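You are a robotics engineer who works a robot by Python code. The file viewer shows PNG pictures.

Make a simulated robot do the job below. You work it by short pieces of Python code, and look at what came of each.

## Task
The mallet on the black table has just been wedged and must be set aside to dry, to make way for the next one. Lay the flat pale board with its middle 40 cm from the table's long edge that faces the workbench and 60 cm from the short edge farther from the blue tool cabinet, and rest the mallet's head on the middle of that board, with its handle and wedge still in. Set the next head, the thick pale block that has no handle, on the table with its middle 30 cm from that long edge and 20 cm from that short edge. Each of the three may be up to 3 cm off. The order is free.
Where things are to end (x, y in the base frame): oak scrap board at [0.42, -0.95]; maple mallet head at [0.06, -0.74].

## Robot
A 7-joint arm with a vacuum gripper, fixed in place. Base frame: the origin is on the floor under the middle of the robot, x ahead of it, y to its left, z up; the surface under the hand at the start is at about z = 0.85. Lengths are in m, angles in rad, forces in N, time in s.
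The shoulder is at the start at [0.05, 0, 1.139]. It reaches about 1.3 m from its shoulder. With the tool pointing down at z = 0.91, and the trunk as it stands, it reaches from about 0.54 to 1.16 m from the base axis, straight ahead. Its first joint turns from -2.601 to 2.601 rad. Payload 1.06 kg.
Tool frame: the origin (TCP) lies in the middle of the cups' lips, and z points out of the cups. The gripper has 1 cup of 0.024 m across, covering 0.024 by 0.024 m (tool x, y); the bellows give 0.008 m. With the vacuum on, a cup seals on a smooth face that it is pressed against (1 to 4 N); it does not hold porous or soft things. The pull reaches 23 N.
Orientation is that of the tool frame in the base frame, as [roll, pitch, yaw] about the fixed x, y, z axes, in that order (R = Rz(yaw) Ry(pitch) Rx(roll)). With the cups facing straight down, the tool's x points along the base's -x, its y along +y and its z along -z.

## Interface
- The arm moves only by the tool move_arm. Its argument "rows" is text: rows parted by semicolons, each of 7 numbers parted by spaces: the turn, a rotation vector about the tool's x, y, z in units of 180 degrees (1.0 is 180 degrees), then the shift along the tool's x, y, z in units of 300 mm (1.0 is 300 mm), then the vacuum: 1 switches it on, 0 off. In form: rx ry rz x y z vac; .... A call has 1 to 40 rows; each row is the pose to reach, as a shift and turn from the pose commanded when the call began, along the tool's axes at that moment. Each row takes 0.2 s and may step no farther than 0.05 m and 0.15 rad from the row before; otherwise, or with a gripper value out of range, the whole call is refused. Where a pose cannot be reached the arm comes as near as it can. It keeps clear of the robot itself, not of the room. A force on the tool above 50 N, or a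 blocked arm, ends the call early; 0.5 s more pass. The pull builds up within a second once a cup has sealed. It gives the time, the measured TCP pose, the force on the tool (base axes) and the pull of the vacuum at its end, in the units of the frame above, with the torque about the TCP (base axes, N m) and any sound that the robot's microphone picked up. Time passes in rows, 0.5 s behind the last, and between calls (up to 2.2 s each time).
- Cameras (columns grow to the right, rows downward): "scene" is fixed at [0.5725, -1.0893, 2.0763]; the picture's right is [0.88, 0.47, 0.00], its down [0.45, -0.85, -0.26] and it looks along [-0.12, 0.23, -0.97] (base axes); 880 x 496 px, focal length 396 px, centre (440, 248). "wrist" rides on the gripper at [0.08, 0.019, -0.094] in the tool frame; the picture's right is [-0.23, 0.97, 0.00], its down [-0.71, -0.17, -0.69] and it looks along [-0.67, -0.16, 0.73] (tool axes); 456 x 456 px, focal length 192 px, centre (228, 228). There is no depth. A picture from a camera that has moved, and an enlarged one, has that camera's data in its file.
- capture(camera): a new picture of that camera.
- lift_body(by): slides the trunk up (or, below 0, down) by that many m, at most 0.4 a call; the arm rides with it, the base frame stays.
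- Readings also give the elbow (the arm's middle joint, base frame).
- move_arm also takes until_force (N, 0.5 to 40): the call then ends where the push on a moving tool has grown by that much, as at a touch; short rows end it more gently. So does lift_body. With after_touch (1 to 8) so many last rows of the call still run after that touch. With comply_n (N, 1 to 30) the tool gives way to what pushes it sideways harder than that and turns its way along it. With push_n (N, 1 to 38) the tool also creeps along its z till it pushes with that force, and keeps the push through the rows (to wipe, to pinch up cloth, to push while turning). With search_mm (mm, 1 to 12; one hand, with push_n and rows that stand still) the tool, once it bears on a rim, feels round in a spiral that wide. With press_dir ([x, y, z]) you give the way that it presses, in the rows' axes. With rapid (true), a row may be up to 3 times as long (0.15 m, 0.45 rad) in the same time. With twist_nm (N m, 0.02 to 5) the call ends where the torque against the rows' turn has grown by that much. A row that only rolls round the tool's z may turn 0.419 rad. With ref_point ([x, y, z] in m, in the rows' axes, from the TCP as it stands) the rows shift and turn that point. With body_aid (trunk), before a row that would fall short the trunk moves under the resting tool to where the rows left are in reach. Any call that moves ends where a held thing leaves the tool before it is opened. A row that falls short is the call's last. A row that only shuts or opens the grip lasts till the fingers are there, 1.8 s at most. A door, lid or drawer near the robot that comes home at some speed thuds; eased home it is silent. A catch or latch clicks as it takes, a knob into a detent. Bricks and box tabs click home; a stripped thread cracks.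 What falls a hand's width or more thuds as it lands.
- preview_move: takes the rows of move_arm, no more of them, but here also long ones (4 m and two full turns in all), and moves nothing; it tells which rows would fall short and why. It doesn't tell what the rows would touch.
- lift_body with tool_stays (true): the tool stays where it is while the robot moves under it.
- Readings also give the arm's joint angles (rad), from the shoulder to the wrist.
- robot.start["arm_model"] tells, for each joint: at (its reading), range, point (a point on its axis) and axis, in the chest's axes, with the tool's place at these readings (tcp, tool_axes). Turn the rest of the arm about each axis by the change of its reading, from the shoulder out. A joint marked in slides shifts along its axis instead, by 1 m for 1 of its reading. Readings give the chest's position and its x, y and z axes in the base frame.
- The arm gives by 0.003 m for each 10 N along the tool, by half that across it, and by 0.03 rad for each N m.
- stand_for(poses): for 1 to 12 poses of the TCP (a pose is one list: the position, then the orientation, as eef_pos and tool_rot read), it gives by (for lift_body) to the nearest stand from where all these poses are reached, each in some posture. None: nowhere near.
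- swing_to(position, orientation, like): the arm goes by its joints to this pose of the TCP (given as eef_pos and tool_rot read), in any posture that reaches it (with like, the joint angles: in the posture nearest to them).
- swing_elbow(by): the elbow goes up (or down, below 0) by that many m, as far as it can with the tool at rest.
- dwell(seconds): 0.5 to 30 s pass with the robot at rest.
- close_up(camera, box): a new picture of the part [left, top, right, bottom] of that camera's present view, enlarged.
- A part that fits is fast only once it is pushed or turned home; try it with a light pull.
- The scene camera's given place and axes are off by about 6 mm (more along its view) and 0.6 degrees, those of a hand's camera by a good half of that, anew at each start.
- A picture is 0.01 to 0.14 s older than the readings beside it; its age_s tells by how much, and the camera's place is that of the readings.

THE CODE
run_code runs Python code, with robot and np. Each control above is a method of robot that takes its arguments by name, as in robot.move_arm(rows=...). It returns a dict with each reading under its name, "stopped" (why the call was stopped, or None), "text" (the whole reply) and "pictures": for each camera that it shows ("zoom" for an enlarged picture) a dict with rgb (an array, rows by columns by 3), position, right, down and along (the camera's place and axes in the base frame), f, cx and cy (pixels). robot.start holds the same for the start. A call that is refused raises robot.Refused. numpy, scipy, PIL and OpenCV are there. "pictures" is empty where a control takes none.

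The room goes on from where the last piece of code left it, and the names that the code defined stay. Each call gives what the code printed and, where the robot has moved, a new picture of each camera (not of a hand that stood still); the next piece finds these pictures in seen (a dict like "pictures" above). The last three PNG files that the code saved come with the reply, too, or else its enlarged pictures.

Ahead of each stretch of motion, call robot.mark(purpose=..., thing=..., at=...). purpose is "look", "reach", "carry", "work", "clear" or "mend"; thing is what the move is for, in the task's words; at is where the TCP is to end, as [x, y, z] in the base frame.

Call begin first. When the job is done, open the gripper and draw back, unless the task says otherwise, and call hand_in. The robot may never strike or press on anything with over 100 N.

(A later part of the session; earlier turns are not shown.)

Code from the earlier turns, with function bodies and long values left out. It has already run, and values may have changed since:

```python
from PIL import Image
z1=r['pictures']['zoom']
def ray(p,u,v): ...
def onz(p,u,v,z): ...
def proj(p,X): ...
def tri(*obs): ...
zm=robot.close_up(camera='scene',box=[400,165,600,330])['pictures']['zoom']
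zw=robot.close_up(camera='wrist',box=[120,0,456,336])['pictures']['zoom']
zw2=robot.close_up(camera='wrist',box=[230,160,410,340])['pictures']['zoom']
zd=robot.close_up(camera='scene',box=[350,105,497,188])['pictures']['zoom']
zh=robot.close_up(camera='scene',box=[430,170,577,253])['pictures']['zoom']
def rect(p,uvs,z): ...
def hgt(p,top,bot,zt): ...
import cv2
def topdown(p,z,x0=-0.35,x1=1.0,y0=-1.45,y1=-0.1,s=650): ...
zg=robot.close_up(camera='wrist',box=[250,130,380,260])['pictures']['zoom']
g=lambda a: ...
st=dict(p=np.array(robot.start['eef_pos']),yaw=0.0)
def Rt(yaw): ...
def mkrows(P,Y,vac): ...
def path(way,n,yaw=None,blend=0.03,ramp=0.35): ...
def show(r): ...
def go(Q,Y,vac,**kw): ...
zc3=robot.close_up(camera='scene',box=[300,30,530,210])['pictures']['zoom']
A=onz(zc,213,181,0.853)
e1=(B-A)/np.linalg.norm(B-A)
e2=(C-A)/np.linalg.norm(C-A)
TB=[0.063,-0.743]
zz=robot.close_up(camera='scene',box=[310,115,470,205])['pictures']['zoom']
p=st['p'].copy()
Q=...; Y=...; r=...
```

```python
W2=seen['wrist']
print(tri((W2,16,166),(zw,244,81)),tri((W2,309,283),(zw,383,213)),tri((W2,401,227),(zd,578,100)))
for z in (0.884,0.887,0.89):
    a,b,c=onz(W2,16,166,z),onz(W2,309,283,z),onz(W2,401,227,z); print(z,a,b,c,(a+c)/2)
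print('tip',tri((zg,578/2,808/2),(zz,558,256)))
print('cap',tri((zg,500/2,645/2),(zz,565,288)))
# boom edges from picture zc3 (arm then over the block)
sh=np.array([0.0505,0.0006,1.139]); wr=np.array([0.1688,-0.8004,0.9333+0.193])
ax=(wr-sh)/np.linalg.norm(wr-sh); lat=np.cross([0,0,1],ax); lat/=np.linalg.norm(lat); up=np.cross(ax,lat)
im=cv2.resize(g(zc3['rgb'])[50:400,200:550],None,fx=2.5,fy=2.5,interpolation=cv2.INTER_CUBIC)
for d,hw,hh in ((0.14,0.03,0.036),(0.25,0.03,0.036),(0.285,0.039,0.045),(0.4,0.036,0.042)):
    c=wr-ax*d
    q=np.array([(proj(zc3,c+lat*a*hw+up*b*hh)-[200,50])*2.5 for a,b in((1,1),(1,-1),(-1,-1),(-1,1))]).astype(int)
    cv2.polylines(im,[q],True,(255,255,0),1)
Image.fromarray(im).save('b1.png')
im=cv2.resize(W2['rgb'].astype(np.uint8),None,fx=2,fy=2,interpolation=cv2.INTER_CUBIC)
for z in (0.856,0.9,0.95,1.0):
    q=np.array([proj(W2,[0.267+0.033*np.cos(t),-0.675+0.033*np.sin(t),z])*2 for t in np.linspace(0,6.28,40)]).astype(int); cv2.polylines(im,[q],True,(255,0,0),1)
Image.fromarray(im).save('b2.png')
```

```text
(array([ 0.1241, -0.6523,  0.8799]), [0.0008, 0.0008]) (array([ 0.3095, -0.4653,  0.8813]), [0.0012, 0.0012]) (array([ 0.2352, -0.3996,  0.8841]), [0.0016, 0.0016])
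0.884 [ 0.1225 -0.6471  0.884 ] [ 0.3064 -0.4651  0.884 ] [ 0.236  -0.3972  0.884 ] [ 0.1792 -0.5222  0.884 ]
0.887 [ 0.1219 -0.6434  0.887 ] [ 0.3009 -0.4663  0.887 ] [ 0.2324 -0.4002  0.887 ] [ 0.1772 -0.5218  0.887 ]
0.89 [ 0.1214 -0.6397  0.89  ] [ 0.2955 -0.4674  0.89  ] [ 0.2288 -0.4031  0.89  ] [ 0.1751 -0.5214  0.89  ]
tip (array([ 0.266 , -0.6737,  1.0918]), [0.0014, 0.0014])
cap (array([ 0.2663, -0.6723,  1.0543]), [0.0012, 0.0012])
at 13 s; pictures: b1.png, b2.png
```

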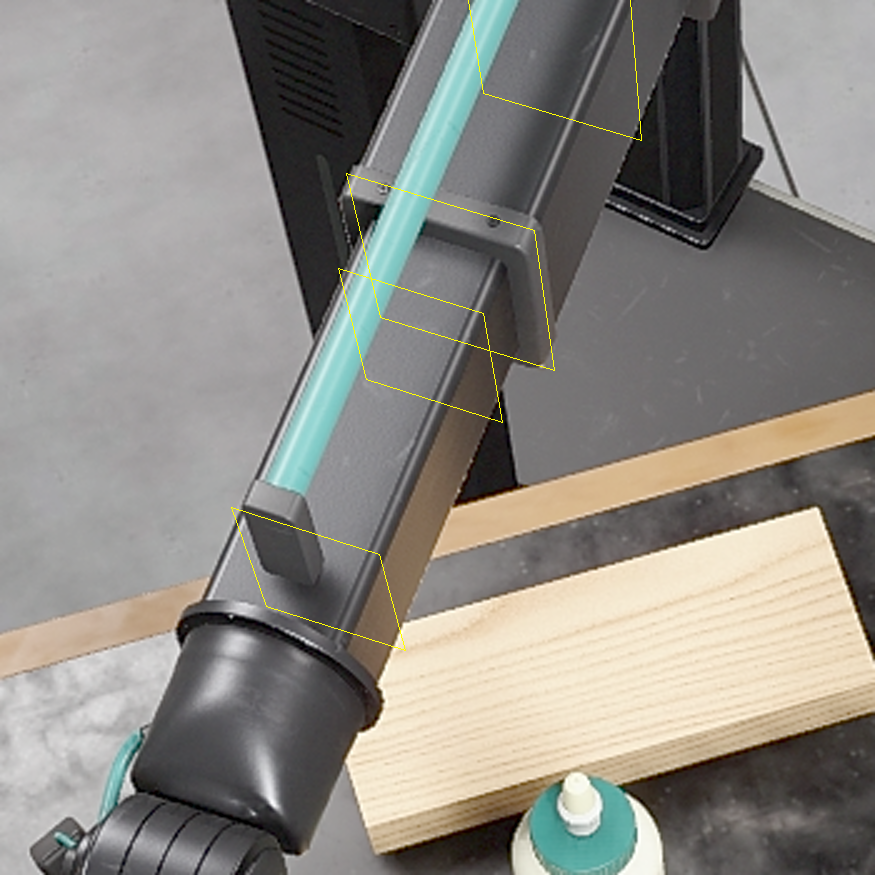

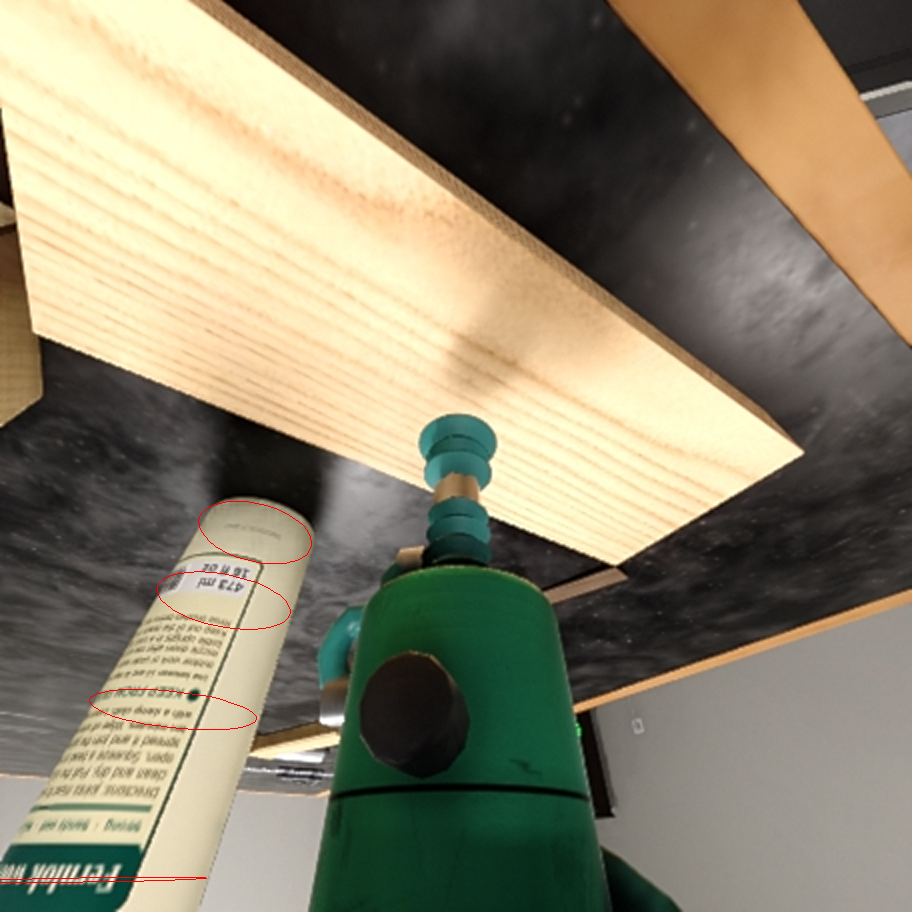

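```python
GD=[0.181,-0.5225]
robot.mark(purpose='reach',thing='flat pale board',at=[*GD,0.881])
Q=[[0.1805,-0.525,0.8985],[0.181,-0.523,0.894]]+[[*GD,z] for z in np.arange(0.890,0.868,-0.003)]
r=go(Q,[0]*len(Q),1,until_force=3)
st['p'][:2]=GD
```

```text
time: 15.1
eef_pos: [0.1805, -0.5236, 0.8813]
tool_rot: [3.14, -0.001, -3.141]
ft_force: [0.7, -0.1, 0.3]
moment: [-0.01, 0.01, 0.0]
pull: 23.1
joint angles: [1.326, 1.45, 0.035, 0.028, 0.0, -1.45, -1.326]
elbow: [0.1557, -0.4245, 1.0844]
joints allow a turn about the tool's z of: [4.189, -1.571]
trunk travel left (down, up): [-0.634, 0.076]
chest position: [0.0005, 0.0006, 1.1389]
chest axes: [[1.0, 0.0, 0.0], [0.0, 1.0, 0.0], [0.0, 0.0, 1.0]]
stopped in row 9: the force on the tool changed by as much as was asked; the commanded pose now lies on the row's line, as far along as the tool got
at 15 s; pictures: scene, wrist
```

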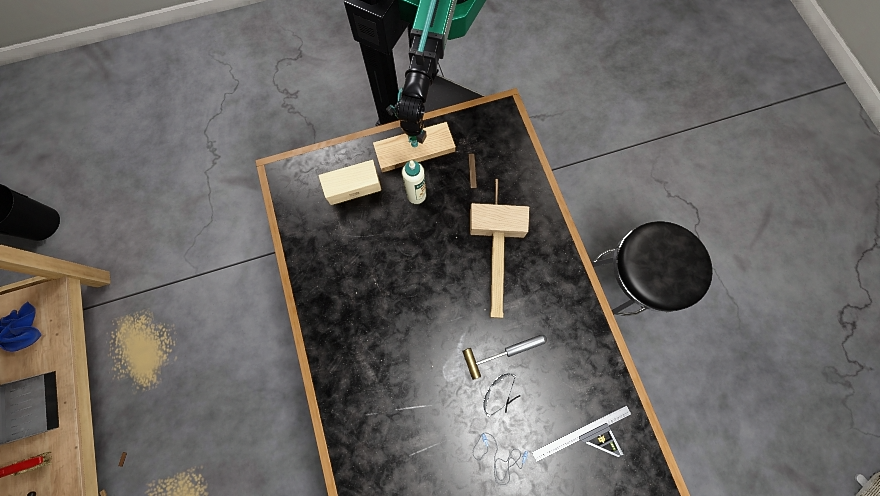

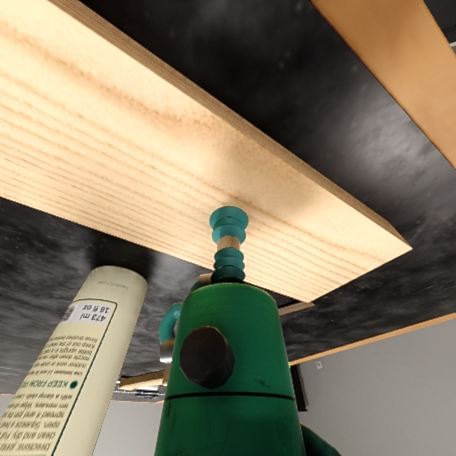

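```python
TD=[0.433,-0.949]
robot.mark(purpose='carry',thing='flat pale board',at=[*TD,0.881])
r=robot.lift_body(by=0.075); show(r)
st['p'][2]+=r['chest position'][2]-1.1389
Q,Y=path([[*GD,1.165],[0.33,-0.76,1.165],[*TD,1.08],[*TD,0.935]],26,blend=0.04,ramp=0.22)
print(Q, np.linalg.norm(np.diff(Q,axis=0),axis=1).max())
print(robot.preview_move(rows=mkrows(Q,Y,1))['text'])
```

```text
time: 16.5
eef_pos: [0.1808, -0.5236, 0.9562]
tool_rot: [3.138, -0.001, -3.141]
ft_force: [-0.5, -0.4, -5.3]
moment: [0.04, 0.02, 0.03]
pull: 23.0
joint angles: [1.326, 1.447, 0.035, 0.028, 0.0, -1.447, -1.326]
elbow: [0.1579, -0.4248, 1.1616]
trunk travel left (down, up): [-0.709, 0.001]
chest position: [-0.0011, -0.0001, 1.2157]
chest axes: [[1.0, 0.0, 0.0], [0.0, 1.0, 0.0003], [0.0, -0.0003, 1.0]]
[[ 0.181  -0.5225  0.9591]
 [ 0.181  -0.5225  0.9659]
 [ 0.181  -0.5225  0.9824]
 [ 0.181  -0.5225  1.0097]
 [ 0.181  -0.5225  1.0457]
 [ 0.1812 -0.5228  1.0859]
 [ 0.1833 -0.5261  1.1261]
 [ 0.1958 -0.5461  1.1571]
 [ 0.2169 -0.5797  1.1642]
 [ 0.2384 -0.614   1.165 ]
 [ 0.26   -0.6484  1.165 ]
 [ 0.2815 -0.6827  1.1649]
 [ 0.3029 -0.7171  1.1643]
 [ 0.3239 -0.7515  1.1607]
 [ 0.3436 -0.7857  1.1516]
 [ 0.3622 -0.8191  1.1382]
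 [ 0.3803 -0.8522  1.1235]
 [ 0.3982 -0.8852  1.1083]
 [ 0.4156 -0.917   1.0902]
 [ 0.4284 -0.9406  1.0606]
 [ 0.4324 -0.9479  1.0216]
 [ 0.4329 -0.9489  0.9857]
 [ 0.433  -0.949   0.9587]
 [ 0.433  -0.949   0.9425]
 [ 0.433  -0.949   0.936 ]
 [ 0.433  -0.949   0.935 ]] 0.04052084156094755
every row is in reach
at 17 s; pictures: scene, wrist
```

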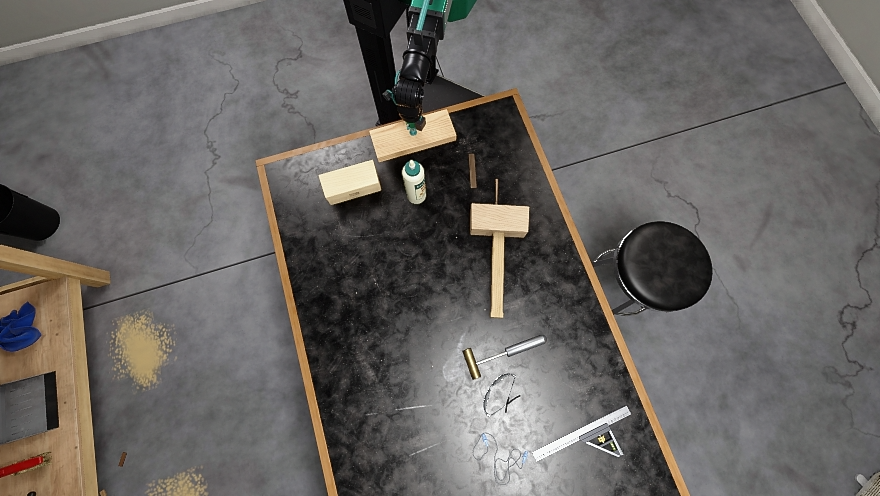

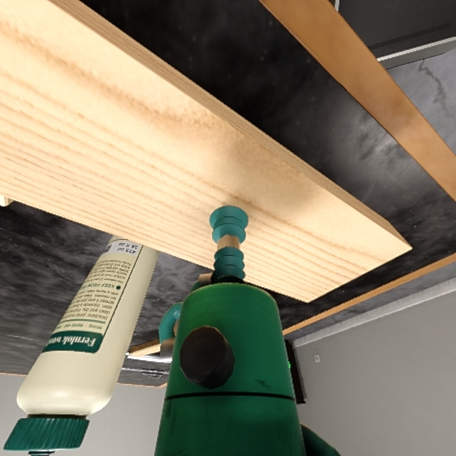

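```python
r=go(Q,Y,1)
def boomclear(tcp,shz):
    sh=np.array([0.0505,0.0006,shz]); wr=np.array(tcp)+[0,0,0.193]
    ax=(wr-sh)/np.linalg.norm(wr-sh); lat=np.cross([0,0,1],ax); lat/=np.linalg.norm(lat); up=np.cross(ax,lat)
    d=np.array([0.267,-0.673,1.092])-wr
    return dict(from_wrist=-d@ax,side_gap=abs(d@lat)-0.03-0.006,under_gap=-d@up-0.036)
print(boomclear(r['eef_pos'],r['chest position'][2]),boomclear([*r['eef_pos'][:2],0.881],r['chest position'][2]))
zz=robot.close_up(camera='scene',box=[270,110,620,330])['pictures']['zoom']
```

```text
time: 22.6
eef_pos: [0.4311, -0.9496, 0.9332]
tool_rot: [3.138, -0.001, -3.141]
ft_force: [0.0, 0.3, -5.5]
moment: [0.04, 0.01, -0.02]
pull: 23.0
joint angles: [1.189, 1.484, 0.276, 0.271, 0.0, -1.484, -1.189]
elbow: [0.3944, -0.8583, 1.1355]
joints allow a turn about the tool's z of: [4.189, -1.745]
trunk travel left (down, up): [-0.709, 0.001]
chest position: [-0.001, -0.0003, 1.2157]
chest axes: [[1.0, 0.0, -0.0001], [0.0, 1.0, 0.0005], [0.0001, -0.0005, 1.0]]
{'from_wrist': np.float64(0.31359838928321804), 'side_gap': np.float64(0.013486476157095221), 'under_gap': np.float64(0.025750699724978815)} {'from_wrist': np.float64(0.3172515692839946), 'side_gap': np.float64(0.013486476157095221), 'under_gap': np.float64(-0.010253146514651808)}
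at 23 s; pictures: scene, wrist, 033_zoom.png
```

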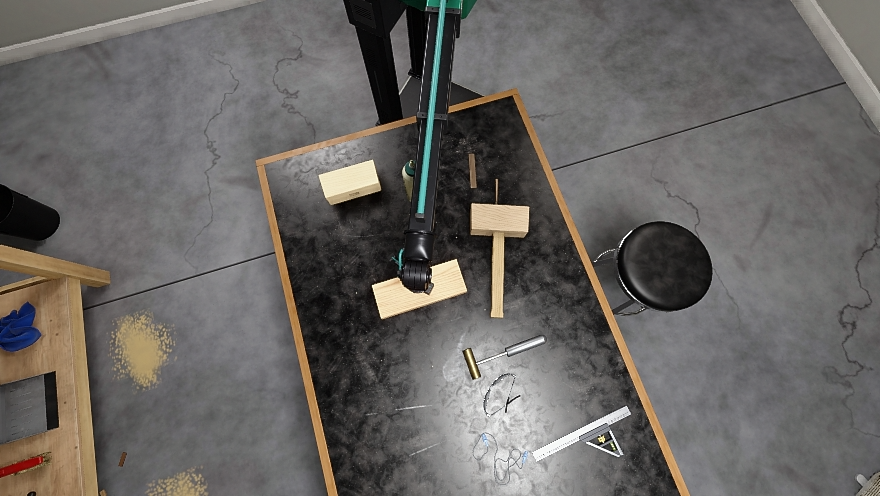

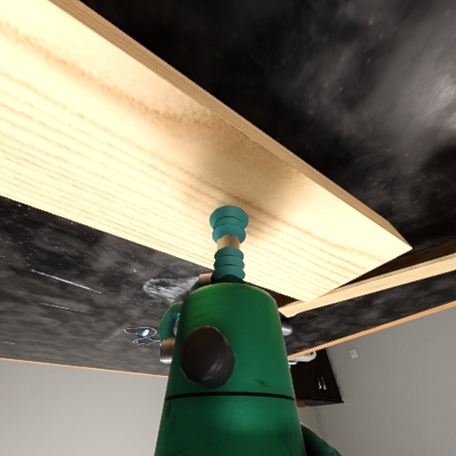

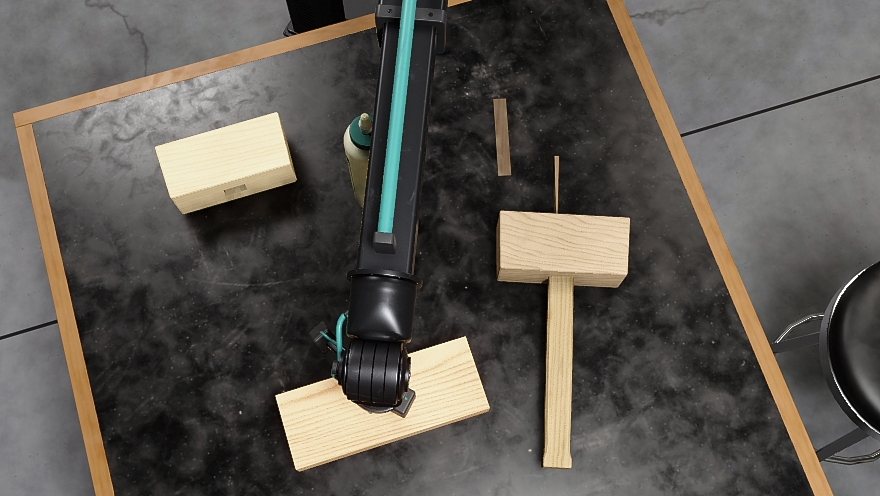

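```python
TD=[0.435,-0.9485]
robot.mark(purpose='carry',thing='flat pale board',at=[*TD,0.881])
Q=[[0.434,-0.949,0.930]]+[[*TD,z] for z in list(np.arange(0.925,0.889,-0.005))+list(np.arange(0.887,0.870,-0.003))]
r=go(Q,[0]*len(Q),1,until_force=5)
st['p'][:2]=TD
print(boomclear(r['eef_pos'],r['chest position'][2]))
zz=robot.close_up(camera='scene',box=[320,100,560,250])['pictures']['zoom']
```

```text
time: 25.8
eef_pos: [0.4326, -0.9485, 0.8816]
tool_rot: [3.138, -0.001, -3.141]
ft_force: [0.5, 0.2, -4.8]
moment: [0.0, 0.0, -0.01]
pull: 23.2
joint angles: [1.187, 1.433, 0.279, 0.274, 0.0, -1.435, -1.187]
elbow: [0.3982, -0.8582, 1.0895]
joints allow a turn about the tool's z of: [4.189, -1.745]
trunk travel left (down, up): [-0.711, -0.001]
chest position: [-0.001, -0.0002, 1.2157]
chest axes: [[1.0, 0.0, -0.0001], [0.0, 1.0, 0.0004], [0.0001, -0.0004, 1.0]]
stopped in row 13: the force on the tool changed by as much as was asked; the commanded pose now lies on the row's line, as far along as the tool got
{'from_wrist': np.float64(0.3168127212575105), 'side_gap': np.float64(0.014729138656650658), 'under_gap': np.float64(-0.009872923229621588)}
at 26 s; pictures: scene, wrist, 036_zoom.png
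```

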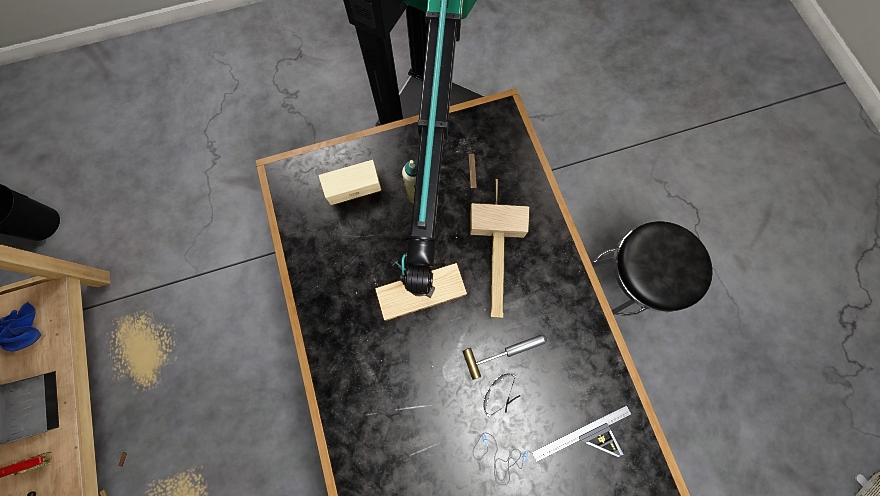

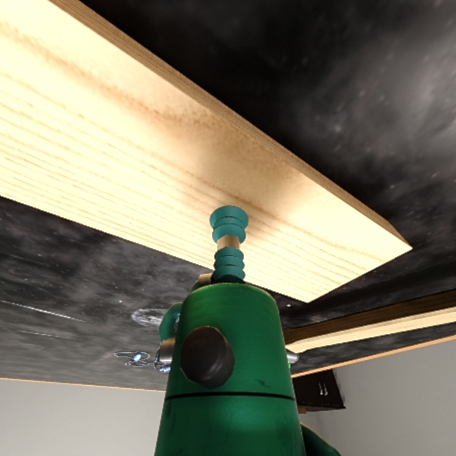

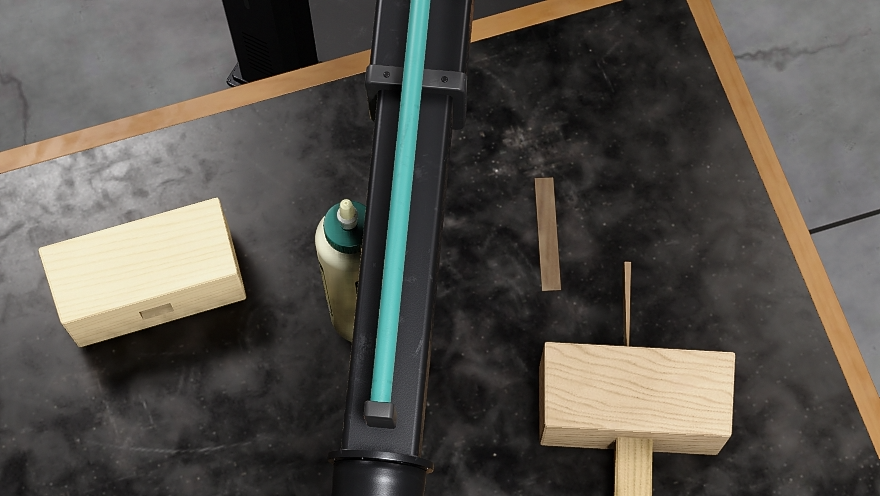

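```python
robot.mark(purpose='clear',thing='flat pale board',at=[*TD,0.896])
p=st['p'].copy()
r=go([p,p,p+[0,0,0.004],p+[0,0,0.014]],[0]*4,0)
if r['pull']<2 and not r['stopped']:
    GM=[0.5575,-0.662]
    robot.mark(purpose='reach',thing="mallet's head",at=[*GM,0.917])
    Q,Y=path([[*TD,0.98],[*GM,0.985],[*GM,0.934]],14,blend=0.025,ramp=0.28)
    print(np.linalg.norm(np.diff(Q,axis=0),axis=1).max())
    r=go(Q,Y,0)
```

```text
time: 28.0
eef_pos: [0.4342, -0.9484, 0.895]
tool_rot: [3.138, -0.001, -3.141]
ft_force: [-0.9, -0.2, -0.1]
moment: [0.01, 0.0, -0.01]
pull: 0.1
joint angles: [1.185, 1.447, 0.279, 0.272, 0.0, -1.449, -1.187]
elbow: [0.3959, -0.8581, 1.1015]
joints allow a turn about the tool's z of: [4.189, -1.745]
trunk travel left (down, up): [-0.711, -0.001]
chest position: [-0.0011, 0.0, 1.2157]
chest axes: [[1.0, 0.0, 0.0], [0.0, 1.0, 0.0002], [0.0, -0.0002, 1.0]]
0.04123594978727295
time: 31.1
eef_pos: [0.5594, -0.661, 0.9324]
tool_rot: [3.138, -0.001, -3.141]
ft_force: [-0.2, 0.0, 0.2]
moment: [-0.03, 0.01, -0.01]
pull: 0.1
joint angles: [0.915, 1.463, 0.182, 0.178, 0.0, -1.464, -0.915]
elbow: [0.4992, -0.5815, 1.1394]
joints allow a turn about the tool's z of: [3.84, -2.094]
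trunk travel left (down, up): [-0.711, -0.001]
chest position: [-0.0011, 0.0, 1.2157]
chest axes: [[1.0, 0.0, 0.0], [0.0, 1.0, 0.0002], [0.0, -0.0002, 1.0]]
at 31 s; pictures: scene, wrist
```

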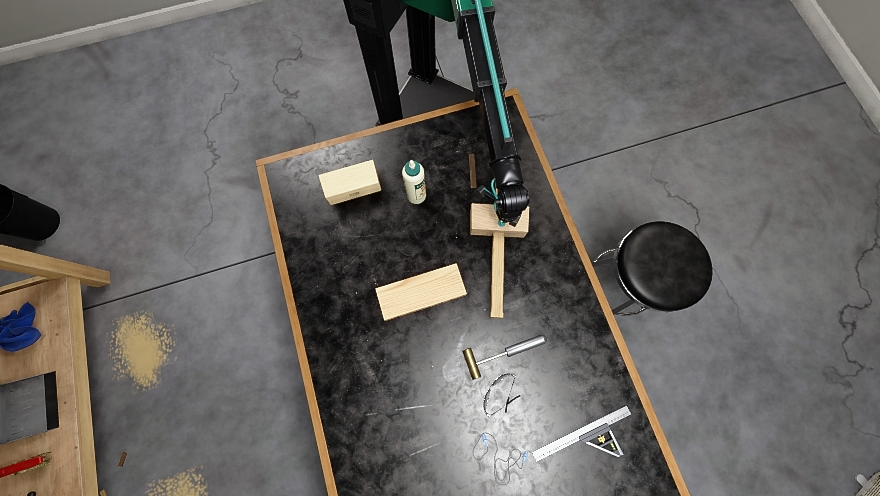

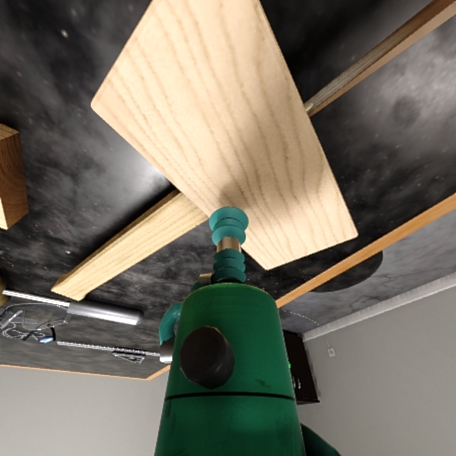

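```python
W3=seen['wrist']
print(tri((W3,90,105),(zh,249,351)),tri((W3,267,270),(zh,588,369)),tri((W3,358,236),(zh,594,218)))
print(tri((W3,90,105),(zw2,119,234)),tri((W3,267,270),(zw2,188,309)),tri((W3,358,236),(zw2,258,287)))
print('handle end',tri((W3,51,290),(zm,412,457)),tri((W3,80,301),(zm,450,459)))
for z in (0.9145,0.9166,0.9186):
    a,b,c,d=[onz(W3,*uv,z) for uv in ((90,105),(267,270),(358,236),(259,0))]
    u=(b-a)/np.linalg.norm(b-a); n=np.array([-u[1],u[0],0]); m=(a+b)/2
    t=np.array(r['eef_pos'])
    print(z,a,b,c,'len',np.linalg.norm(b-a),'w',(c-a)@n,(d-a)@n,'ang',np.degrees(np.arctan2(u[1],u[0])),'mid',m,'tcp along/in',(t-m)@u,(t-m)@n)
print('handle root',tri((W3,182,193),(zh,381,373)))
zq=robot.close_up(camera='wrist',box=[40,120,280,360])['pictures']['zoom']
im=cv2.resize(zq['rgb'].astype(np.uint8),None,fx=2,fy=2,interpolation=cv2.INTER_CUBIC)
for z,col in ((0.9324,(255,0,0)),(0.9166,(0,0,255))):
    q=np.array([proj(zq,[t[0]+0.012*np.cos(k),t[1]+0.012*np.sin(k),z])*2 for k in np.linspace(0,6.28,40)]).astype(int); cv2.polylines(im,[q],True,col,1)
Image.fromarray(im).save('c1.png')
zs=robot.close_up(camera='scene',box=[360,195,600,330])['pictures']['zoom']; Image.fromarray(zs['rgb'].astype(np.uint8)).save('c2.png')
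```

```text
(array([ 0.4847, -0.7133,  0.912 ]), [0.0001, 0.0001]) (array([ 0.6436, -0.6413,  0.9166]), [0.001, 0.001]) (array([ 0.6117, -0.5657,  0.9184]), [0.0006, 0.0006])
(array([ 0.4854, -0.7118,  0.917 ]), [0.0017, 0.0017]) (array([ 0.6475, -0.6411,  0.9161]), [0.0014, 0.0014]) (array([ 0.5986, -0.5727,  0.9291]), [0.0002, 0.0002])
handle end (array([ 0.6554, -0.9263,  0.8946]), [0.0005, 0.0005]) (array([ 0.6896, -0.9106,  0.8954]), [0.0, 0.0])
0.9145 [ 0.4847 -0.7117  0.9145] [ 0.6475 -0.6405  0.9145] [ 0.6166 -0.5623  0.9145] len 0.1776786344120644 w 0.08399136802279807 0.08427668844093923 ang 23.626497919978675 mid [ 0.5661 -0.6761  0.9145] tcp along/in -0.00012265234832099922 0.016498404765215264
0.9166 [ 0.4847 -0.7103  0.9166] [ 0.6444 -0.6405  0.9166] [ 0.614  -0.5638  0.9166] len 0.17432921670770768 w 0.08240804779974716 0.08268798964627165 ang 23.626497919978664 mid [ 0.5645 -0.6754  0.9166] tcp along/in 0.0010832434444520496 0.015237038463300885
0.9186 [ 0.4846 -0.709   0.9186] [ 0.6414 -0.6405  0.9186] [ 0.6116 -0.5652  0.9186] len 0.17113929508451095 w 0.08090012377779383 0.08117494317515965 ang 23.62649791997867 mid [ 0.563  -0.6748  0.9186] tcp along/in 0.0022317156280453553 0.014035737223382272
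handle root (array([ 0.5492, -0.6907,  0.9055]), [0.001, 0.001])
at 31 s; pictures: c1.png, c2.png
```

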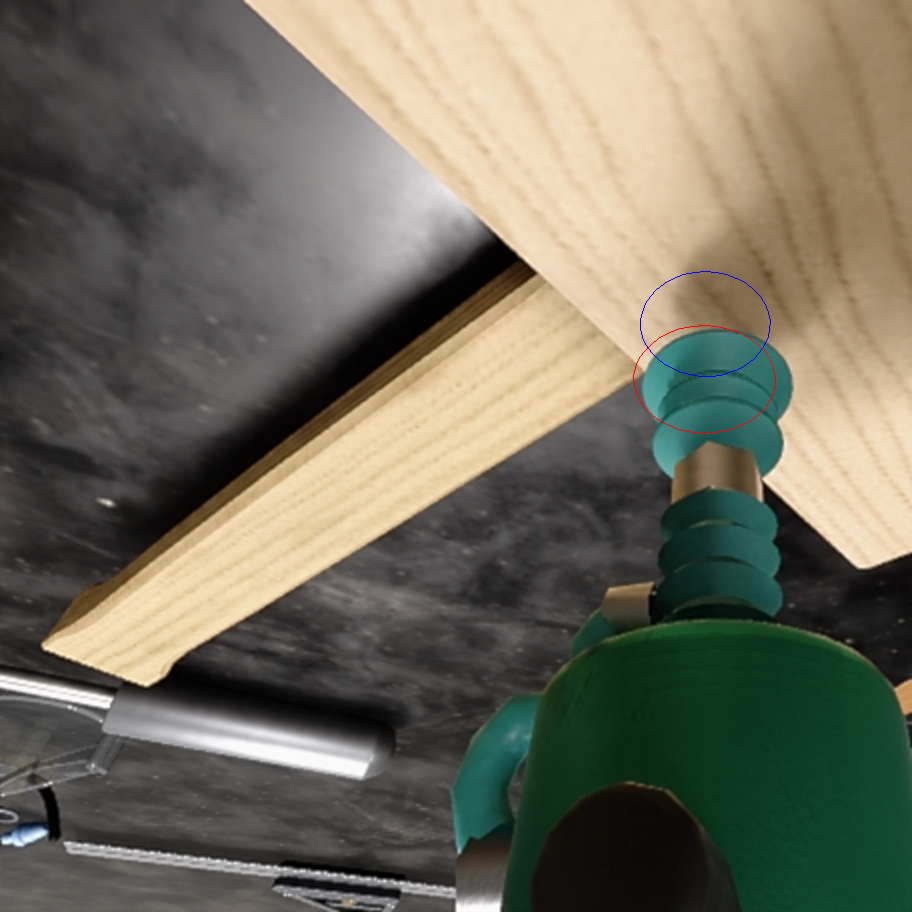

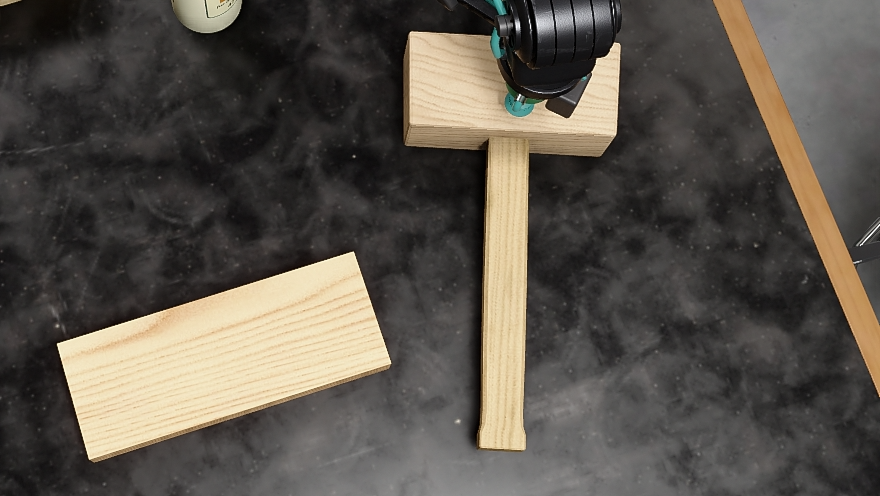

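```python
PD2=rect(zs,[(57,343),(354,252),(391,364),(89,459)],0.882)
GM=[0.5577,-0.6615]
robot.mark(purpose='reach',thing="mallet's head",at=[*GM,0.916])
Q=[[*GM,z] for z in [0.929,0.924]+list(np.arange(0.921,0.903,-0.003))]
r=go(Q,[0]*len(Q),1,until_force=3)
st['p'][:2]=GM
```

```text
[[ 0.3092 -1.01    0.882 ]
 [ 0.492  -0.8264  0.882 ]
 [ 0.5623 -0.8965  0.882 ]
 [ 0.38   -1.0801  0.882 ]]
centre [ 0.4359 -0.9532  0.882 ] sides [0.2591, 0.0993, 0.2587, 0.0996] ang 45.1698978850627
time: 32.8
eef_pos: [0.5586, -0.6614, 0.9165]
tool_rot: [3.138, -0.001, -3.141]
ft_force: [-0.6, 1.4, 0.3]
moment: [0.0, -0.03, -0.02]
pull: 22.9
joint angles: [0.916, 1.445, 0.183, 0.178, 0.0, -1.445, -0.916]
elbow: [0.4976, -0.5821, 1.1228]
joints allow a turn about the tool's z of: [3.84, -2.094]
trunk travel left (down, up): [-0.711, -0.001]
chest position: [-0.001, 0.0, 1.2157]
chest axes: [[1.0, 0.0, -0.0001], [0.0, 1.0, 0.0002], [0.0001, -0.0002, 1.0]]
stopped in row 6: the force on the tool changed by as much as was asked; the commanded pose now lies on the row's line, as far along as the tool got
at 33 s; pictures: scene, wrist
```

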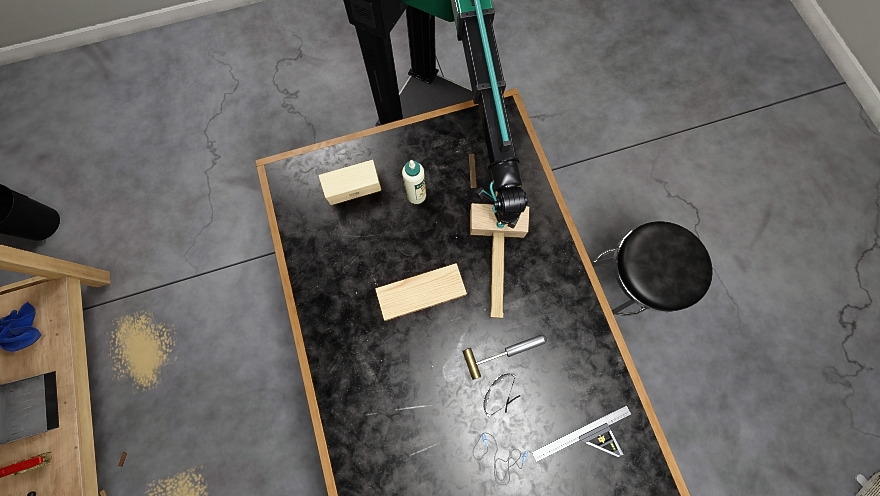

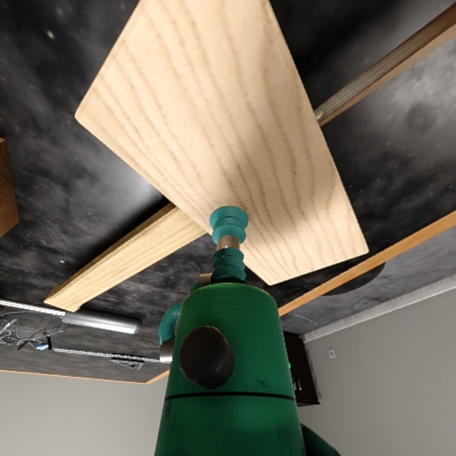

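```python
TM=[0.450,-0.967]
robot.mark(purpose='carry',thing='mallet',at=[*TM,0.946])
Q,Y=path([[*GM,0.94]],5,ramp=0.5)
r=go(Q,Y,1)
if not r['stopped'] and r['pull']>20 and np.linalg.norm(r['moment'][:2])<0.10 and r['ft_force'][2]<-5:
    Q,Y=path([[*GM,0.997],[*TM,0.997],[*TM,0.962]],22,yaw=np.radians(21),blend=0.022,ramp=0.3)
    r=go(Q,Y,1)
    print(boomclear([*r['eef_pos'][:2],0.945],r['chest position'][2]))
zs=robot.close_up(camera='scene',box=[290,200,630,392])['pictures']['zoom']
```

```text
time: 34.1
eef_pos: [0.5552, -0.6634, 0.9431]
tool_rot: [3.138, -0.001, -3.141]
ft_force: [1.1, -0.2, -8.4]
moment: [0.01, -0.02, 0.0]
pull: 22.9
joint angles: [0.918, 1.477, 0.182, 0.176, 0.002, -1.478, -0.918]
elbow: [0.4958, -0.5862, 1.1472]
joints allow a turn about the tool's z of: [3.84, -2.094]
trunk travel left (down, up): [-0.711, -0.001]
chest position: [-0.0006, -0.0004, 1.2157]
chest axes: [[1.0, 0.0, -0.0004], [0.0, 1.0, 0.0005], [0.0004, -0.0005, 1.0]]
time: 39.6
eef_pos: [0.4492, -0.967, 0.9662]
tool_rot: [3.138, 0.0, -2.776]
ft_force: [0.7, -0.4, -7.5]
moment: [0.0, 0.0, 0.03]
pull: 22.4
joint angles: [1.18, 1.518, 0.286, 0.281, 0.0, -1.52, -1.543]
elbow: [0.4126, -0.8757, 1.1645]
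joints allow a turn about the tool's z of: [4.538, -1.396]
trunk travel left (down, up): [-0.711, -0.001]
chest position: [-0.0008, -0.0006, 1.2157]
chest axes: [[1.0, 0.0, -0.0002], [0.0, 1.0, 0.0007], [0.0002, -0.0007, 1.0]]
{'from_wrist': np.float64(0.3368991755724787), 'side_gap': np.float64(0.02045254943993969), 'under_gap': np.float64(0.0351399687961362)}
at 40 s; pictures: scene, wrist, 047_zoom.png
```

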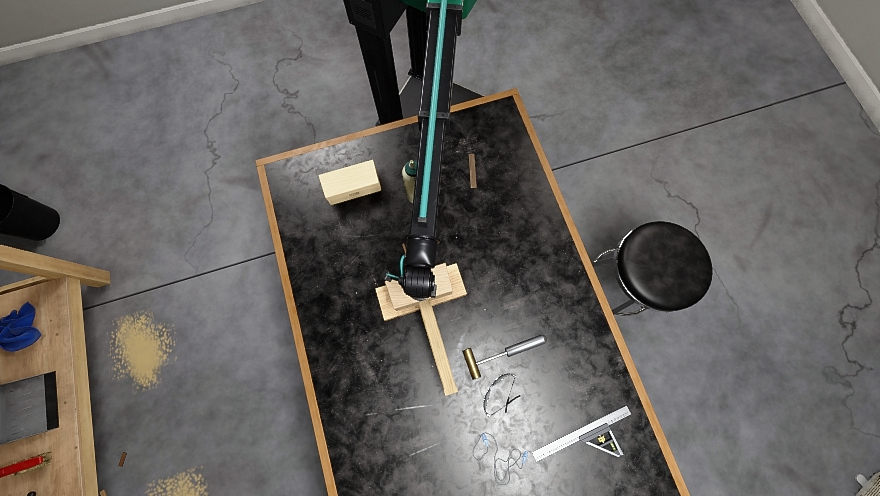

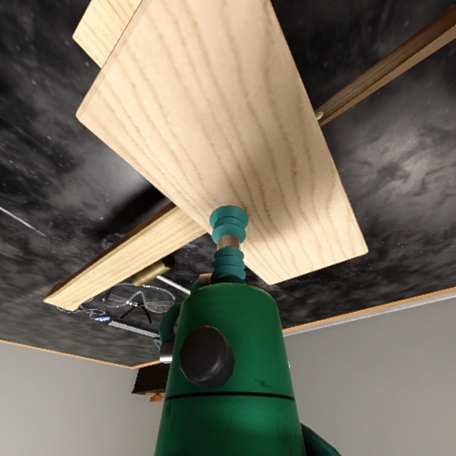

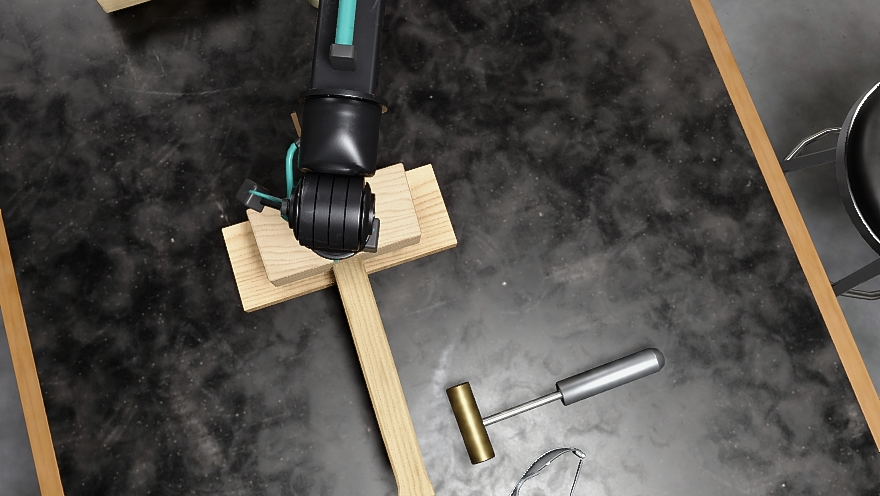

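```python
Pq=rect(zs,[(247,208),(401,163),(421,236),(269,281)],0.964)
off=PD2.mean(0)[:2]-Pq.mean(0)[:2]; print('off',off)
if np.linalg.norm(off)<0.008:
    robot.mark(purpose='carry',thing='mallet',at=[*TM,0.946])
    Q=[[*TM,z] for z in [0.957,0.952]+list(np.arange(0.949,0.928,-0.003))]
    r=go(Q,[st['yaw']]*len(Q),1,until_force=7)
    st['p'][:2]=TM
```

```text
[[ 0.3404 -0.9829  0.964 ]
 [ 0.4671 -0.8587  0.964 ]
 [ 0.5244 -0.9211  0.964 ]
 [ 0.4013 -1.0413  0.964 ]]
centre [ 0.4333 -0.951   0.964 ] sides [0.1774, 0.0847, 0.172, 0.0843] ang 44.36634642642476
off [ 0.0025 -0.0022]
time: 41.6
eef_pos: [0.4497, -0.9669, 0.9482]
tool_rot: [3.138, 0.0, -2.776]
ft_force: [0.4, 0.6, -7.4]
moment: [-0.04, 0.02, -0.01]
pull: 23.2
joint angles: [1.18, 1.499, 0.288, 0.283, 0.0, -1.501, -1.543]
elbow: [0.411, -0.8776, 1.1491]
joints allow a turn about the tool's z of: [4.538, -1.396]
trunk travel left (down, up): [-0.711, -0.001]
chest position: [-0.0009, -0.0005, 1.2156]
chest axes: [[1.0, 0.0, -0.0002], [0.0, 1.0, 0.0006], [0.0002, -0.0006, 1.0]]
stopped in row 8: the force on the tool changed by as much as was asked; the commanded pose now lies on the row's line, as far along as the tool got
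at 42 s; pictures: scene, wrist
```

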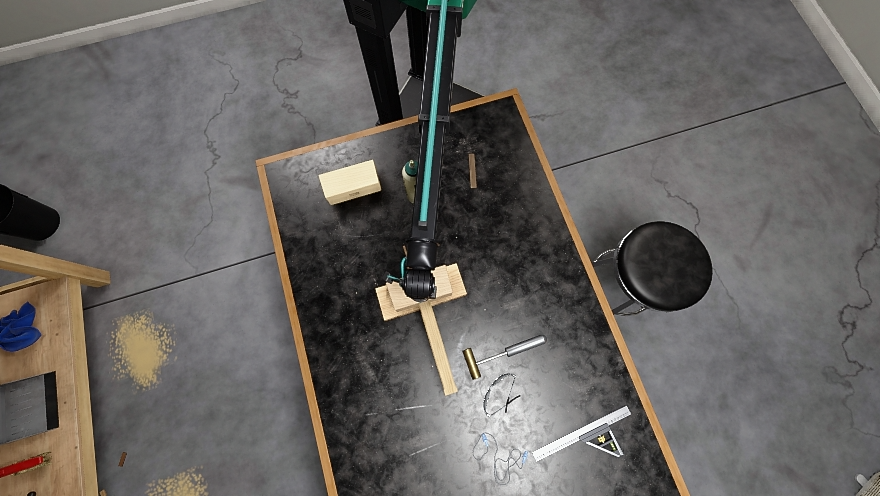

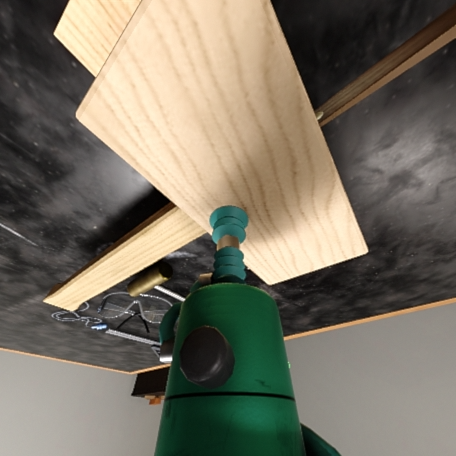

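```python
E=[0.50,-0.74,1.13]
robot.mark(purpose='clear',thing='mallet',at=E)
p=st['p'].copy()
r=go([p,p,p+[0,0,0.004],p+[0,0,0.014]],[st['yaw']]*4,0)
if r['pull']<2 and not r['stopped']:
    Q,Y=path([[*TM,1.05],E],12,blend=0.03,ramp=0.3)
    r=go(Q,Y,0)
zf=robot.close_up(camera='scene',box=[290,230,600,405])['pictures']['zoom']
zf2=robot.close_up(camera='scene',box=[300,100,540,250])['pictures']['zoom']
```

```text
time: 43.8
eef_pos: [0.4501, -0.9667, 0.9618]
tool_rot: [3.138, 0.0, -2.776]
ft_force: [-0.2, 0.2, 0.3]
moment: [0.0, -0.03, 0.0]
pull: 0.0
joint angles: [1.178, 1.513, 0.286, 0.283, 0.0, -1.515, -1.543]
elbow: [0.4124, -0.8758, 1.1594]
joints allow a turn about the tool's z of: [4.538, -1.396]
trunk travel left (down, up): [-0.711, -0.001]
chest position: [-0.0011, 0.0, 1.2157]
chest axes: [[1.0, 0.0, 0.0], [0.0, 1.0, 0.0002], [0.0, -0.0002, 1.0]]
time: 46.6
eef_pos: [0.5011, -0.7403, 1.1297]
tool_rot: [3.138, 0.0, -2.776]
ft_force: [-0.8, 0.5, -0.1]
moment: [0.01, -0.02, 0.01]
pull: 0.0
joint angles: [1.025, 1.693, 0.199, 0.195, 0.0, -1.696, -1.389]
elbow: [0.4478, -0.658, 1.3099]
joints allow a turn about the tool's z of: [4.363, -1.571]
trunk travel left (down, up): [-0.711, -0.001]
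chest position: [-0.0011, 0.0001, 1.2157]
chest axes: [[1.0, 0.0, 0.0], [0.0, 1.0, 0.0], [0.0, 0.0, 1.0]]
at 47 s; pictures: scene, wrist, 053_zoom.png, 054_zoom.png
```

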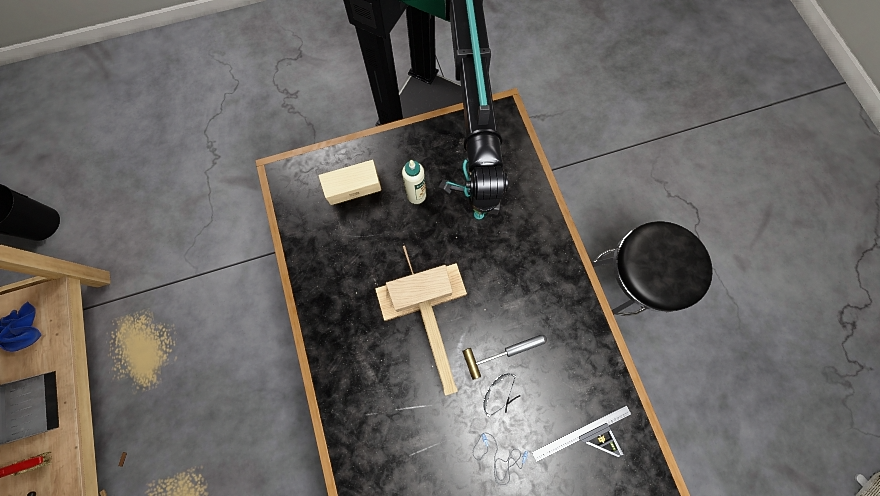

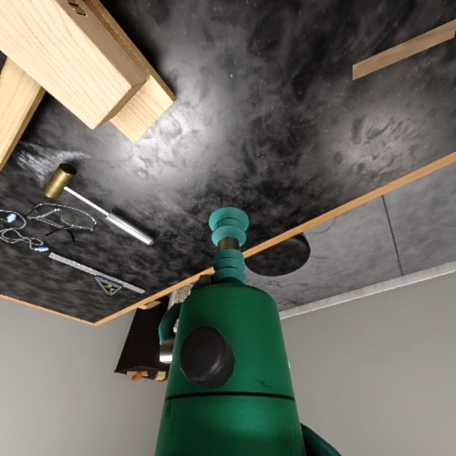

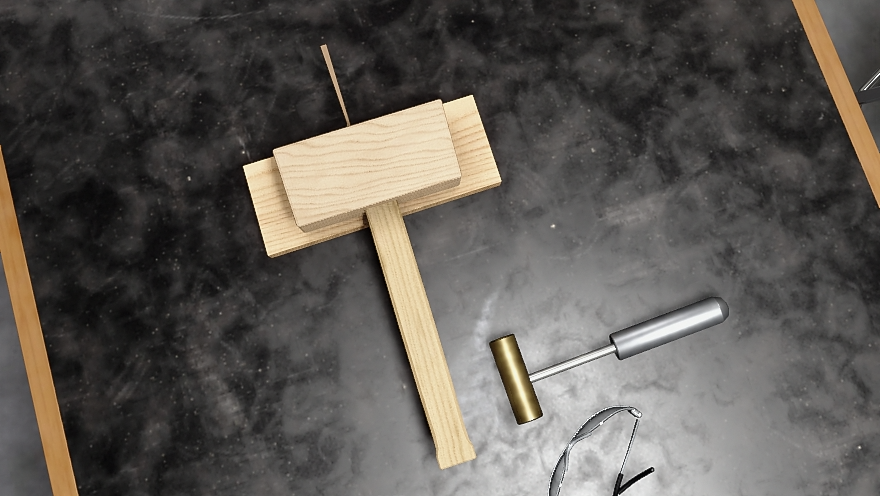

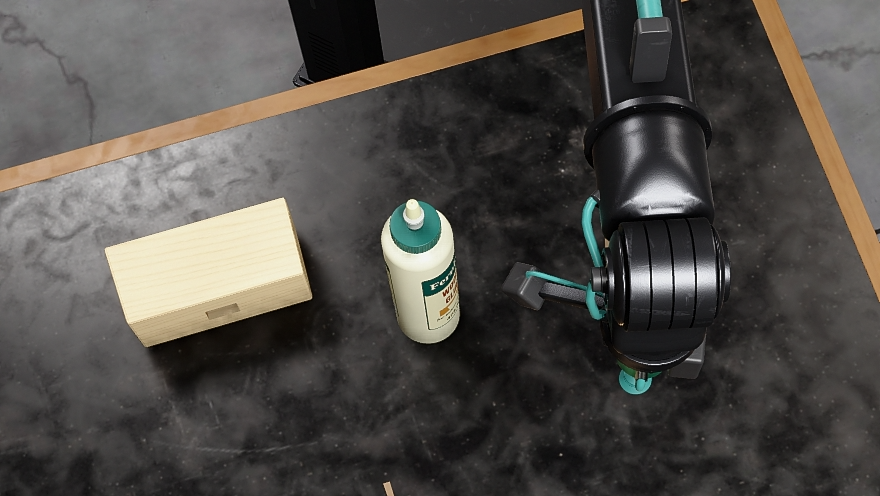

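```python
for n,p,uv,z,T in (('board',zf,[(243,166),(473,95),(501,182),(268,255)],0.882,(0.42,-0.95)),('mallet head',zf,[(273,149),(441,99),(461,177),(298,226)],0.948,(0.42,-0.95)),('block',zf2,[(105,248),(285,197),(305,274),(128,324)],0.916,(0.06,-0.74))):
    c=np.mean([onz(p,*q,z) for q in uv],0); print(n,c,'from long edge',(c-A)@e1,'from short edge',(c-A)@e2,'off given',np.linalg.norm(c[:2]-T))
print('wedge out',np.linalg.norm(onz(zf,323,45,0.930)[:2]-onz(zf,357,124,0.948)[:2]),'was',np.linalg.norm(onz(zh,400,55,0.899)[:2]-onz(zh,422,208,0.917)[:2]))
print('handle out',np.linalg.norm(onz(zf,458,464,0.926)[:2]-onz(zf,380,201,0.948)[:2]),'was',np.linalg.norm(onz(zm,431,458,0.895)[:2]-onz(zh,418,360,0.917)[:2]))
print('bottle',onz(zf2,412,205,1.091),onz(z1,346,205,1.091),'spare wedge end',onz(seen['wrist'],353,72,0.855))
```

```text
board [ 0.4359 -0.9533  0.882 ] from long edge 0.4065473748720961 from short edge 0.6038436944366495 off given 0.01622447657156454
mallet head [ 0.4347 -0.9521  0.948 ] from long edge 0.4065683791741137 from short edge 0.6022112201467216 off given 0.014892210702888285
block [ 0.0654 -0.7465  0.916 ] from long edge 0.29353193249642845 from short edge 0.19505331278812196 off given 0.008480239678821049
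wedge out 0.09678720315763928 was 0.09538704056293881
handle out 0.26283587777854056 was 0.26301311901763813
bottle [ 0.2669 -0.6762  1.091 ] [ 0.267  -0.6761  1.091 ] spare wedge end [ 0.422  -0.5612  0.855 ]
at 47 s; pictures: none, as the robot has not moved
```

Request:
hand_in()

```text
Handed in.
```

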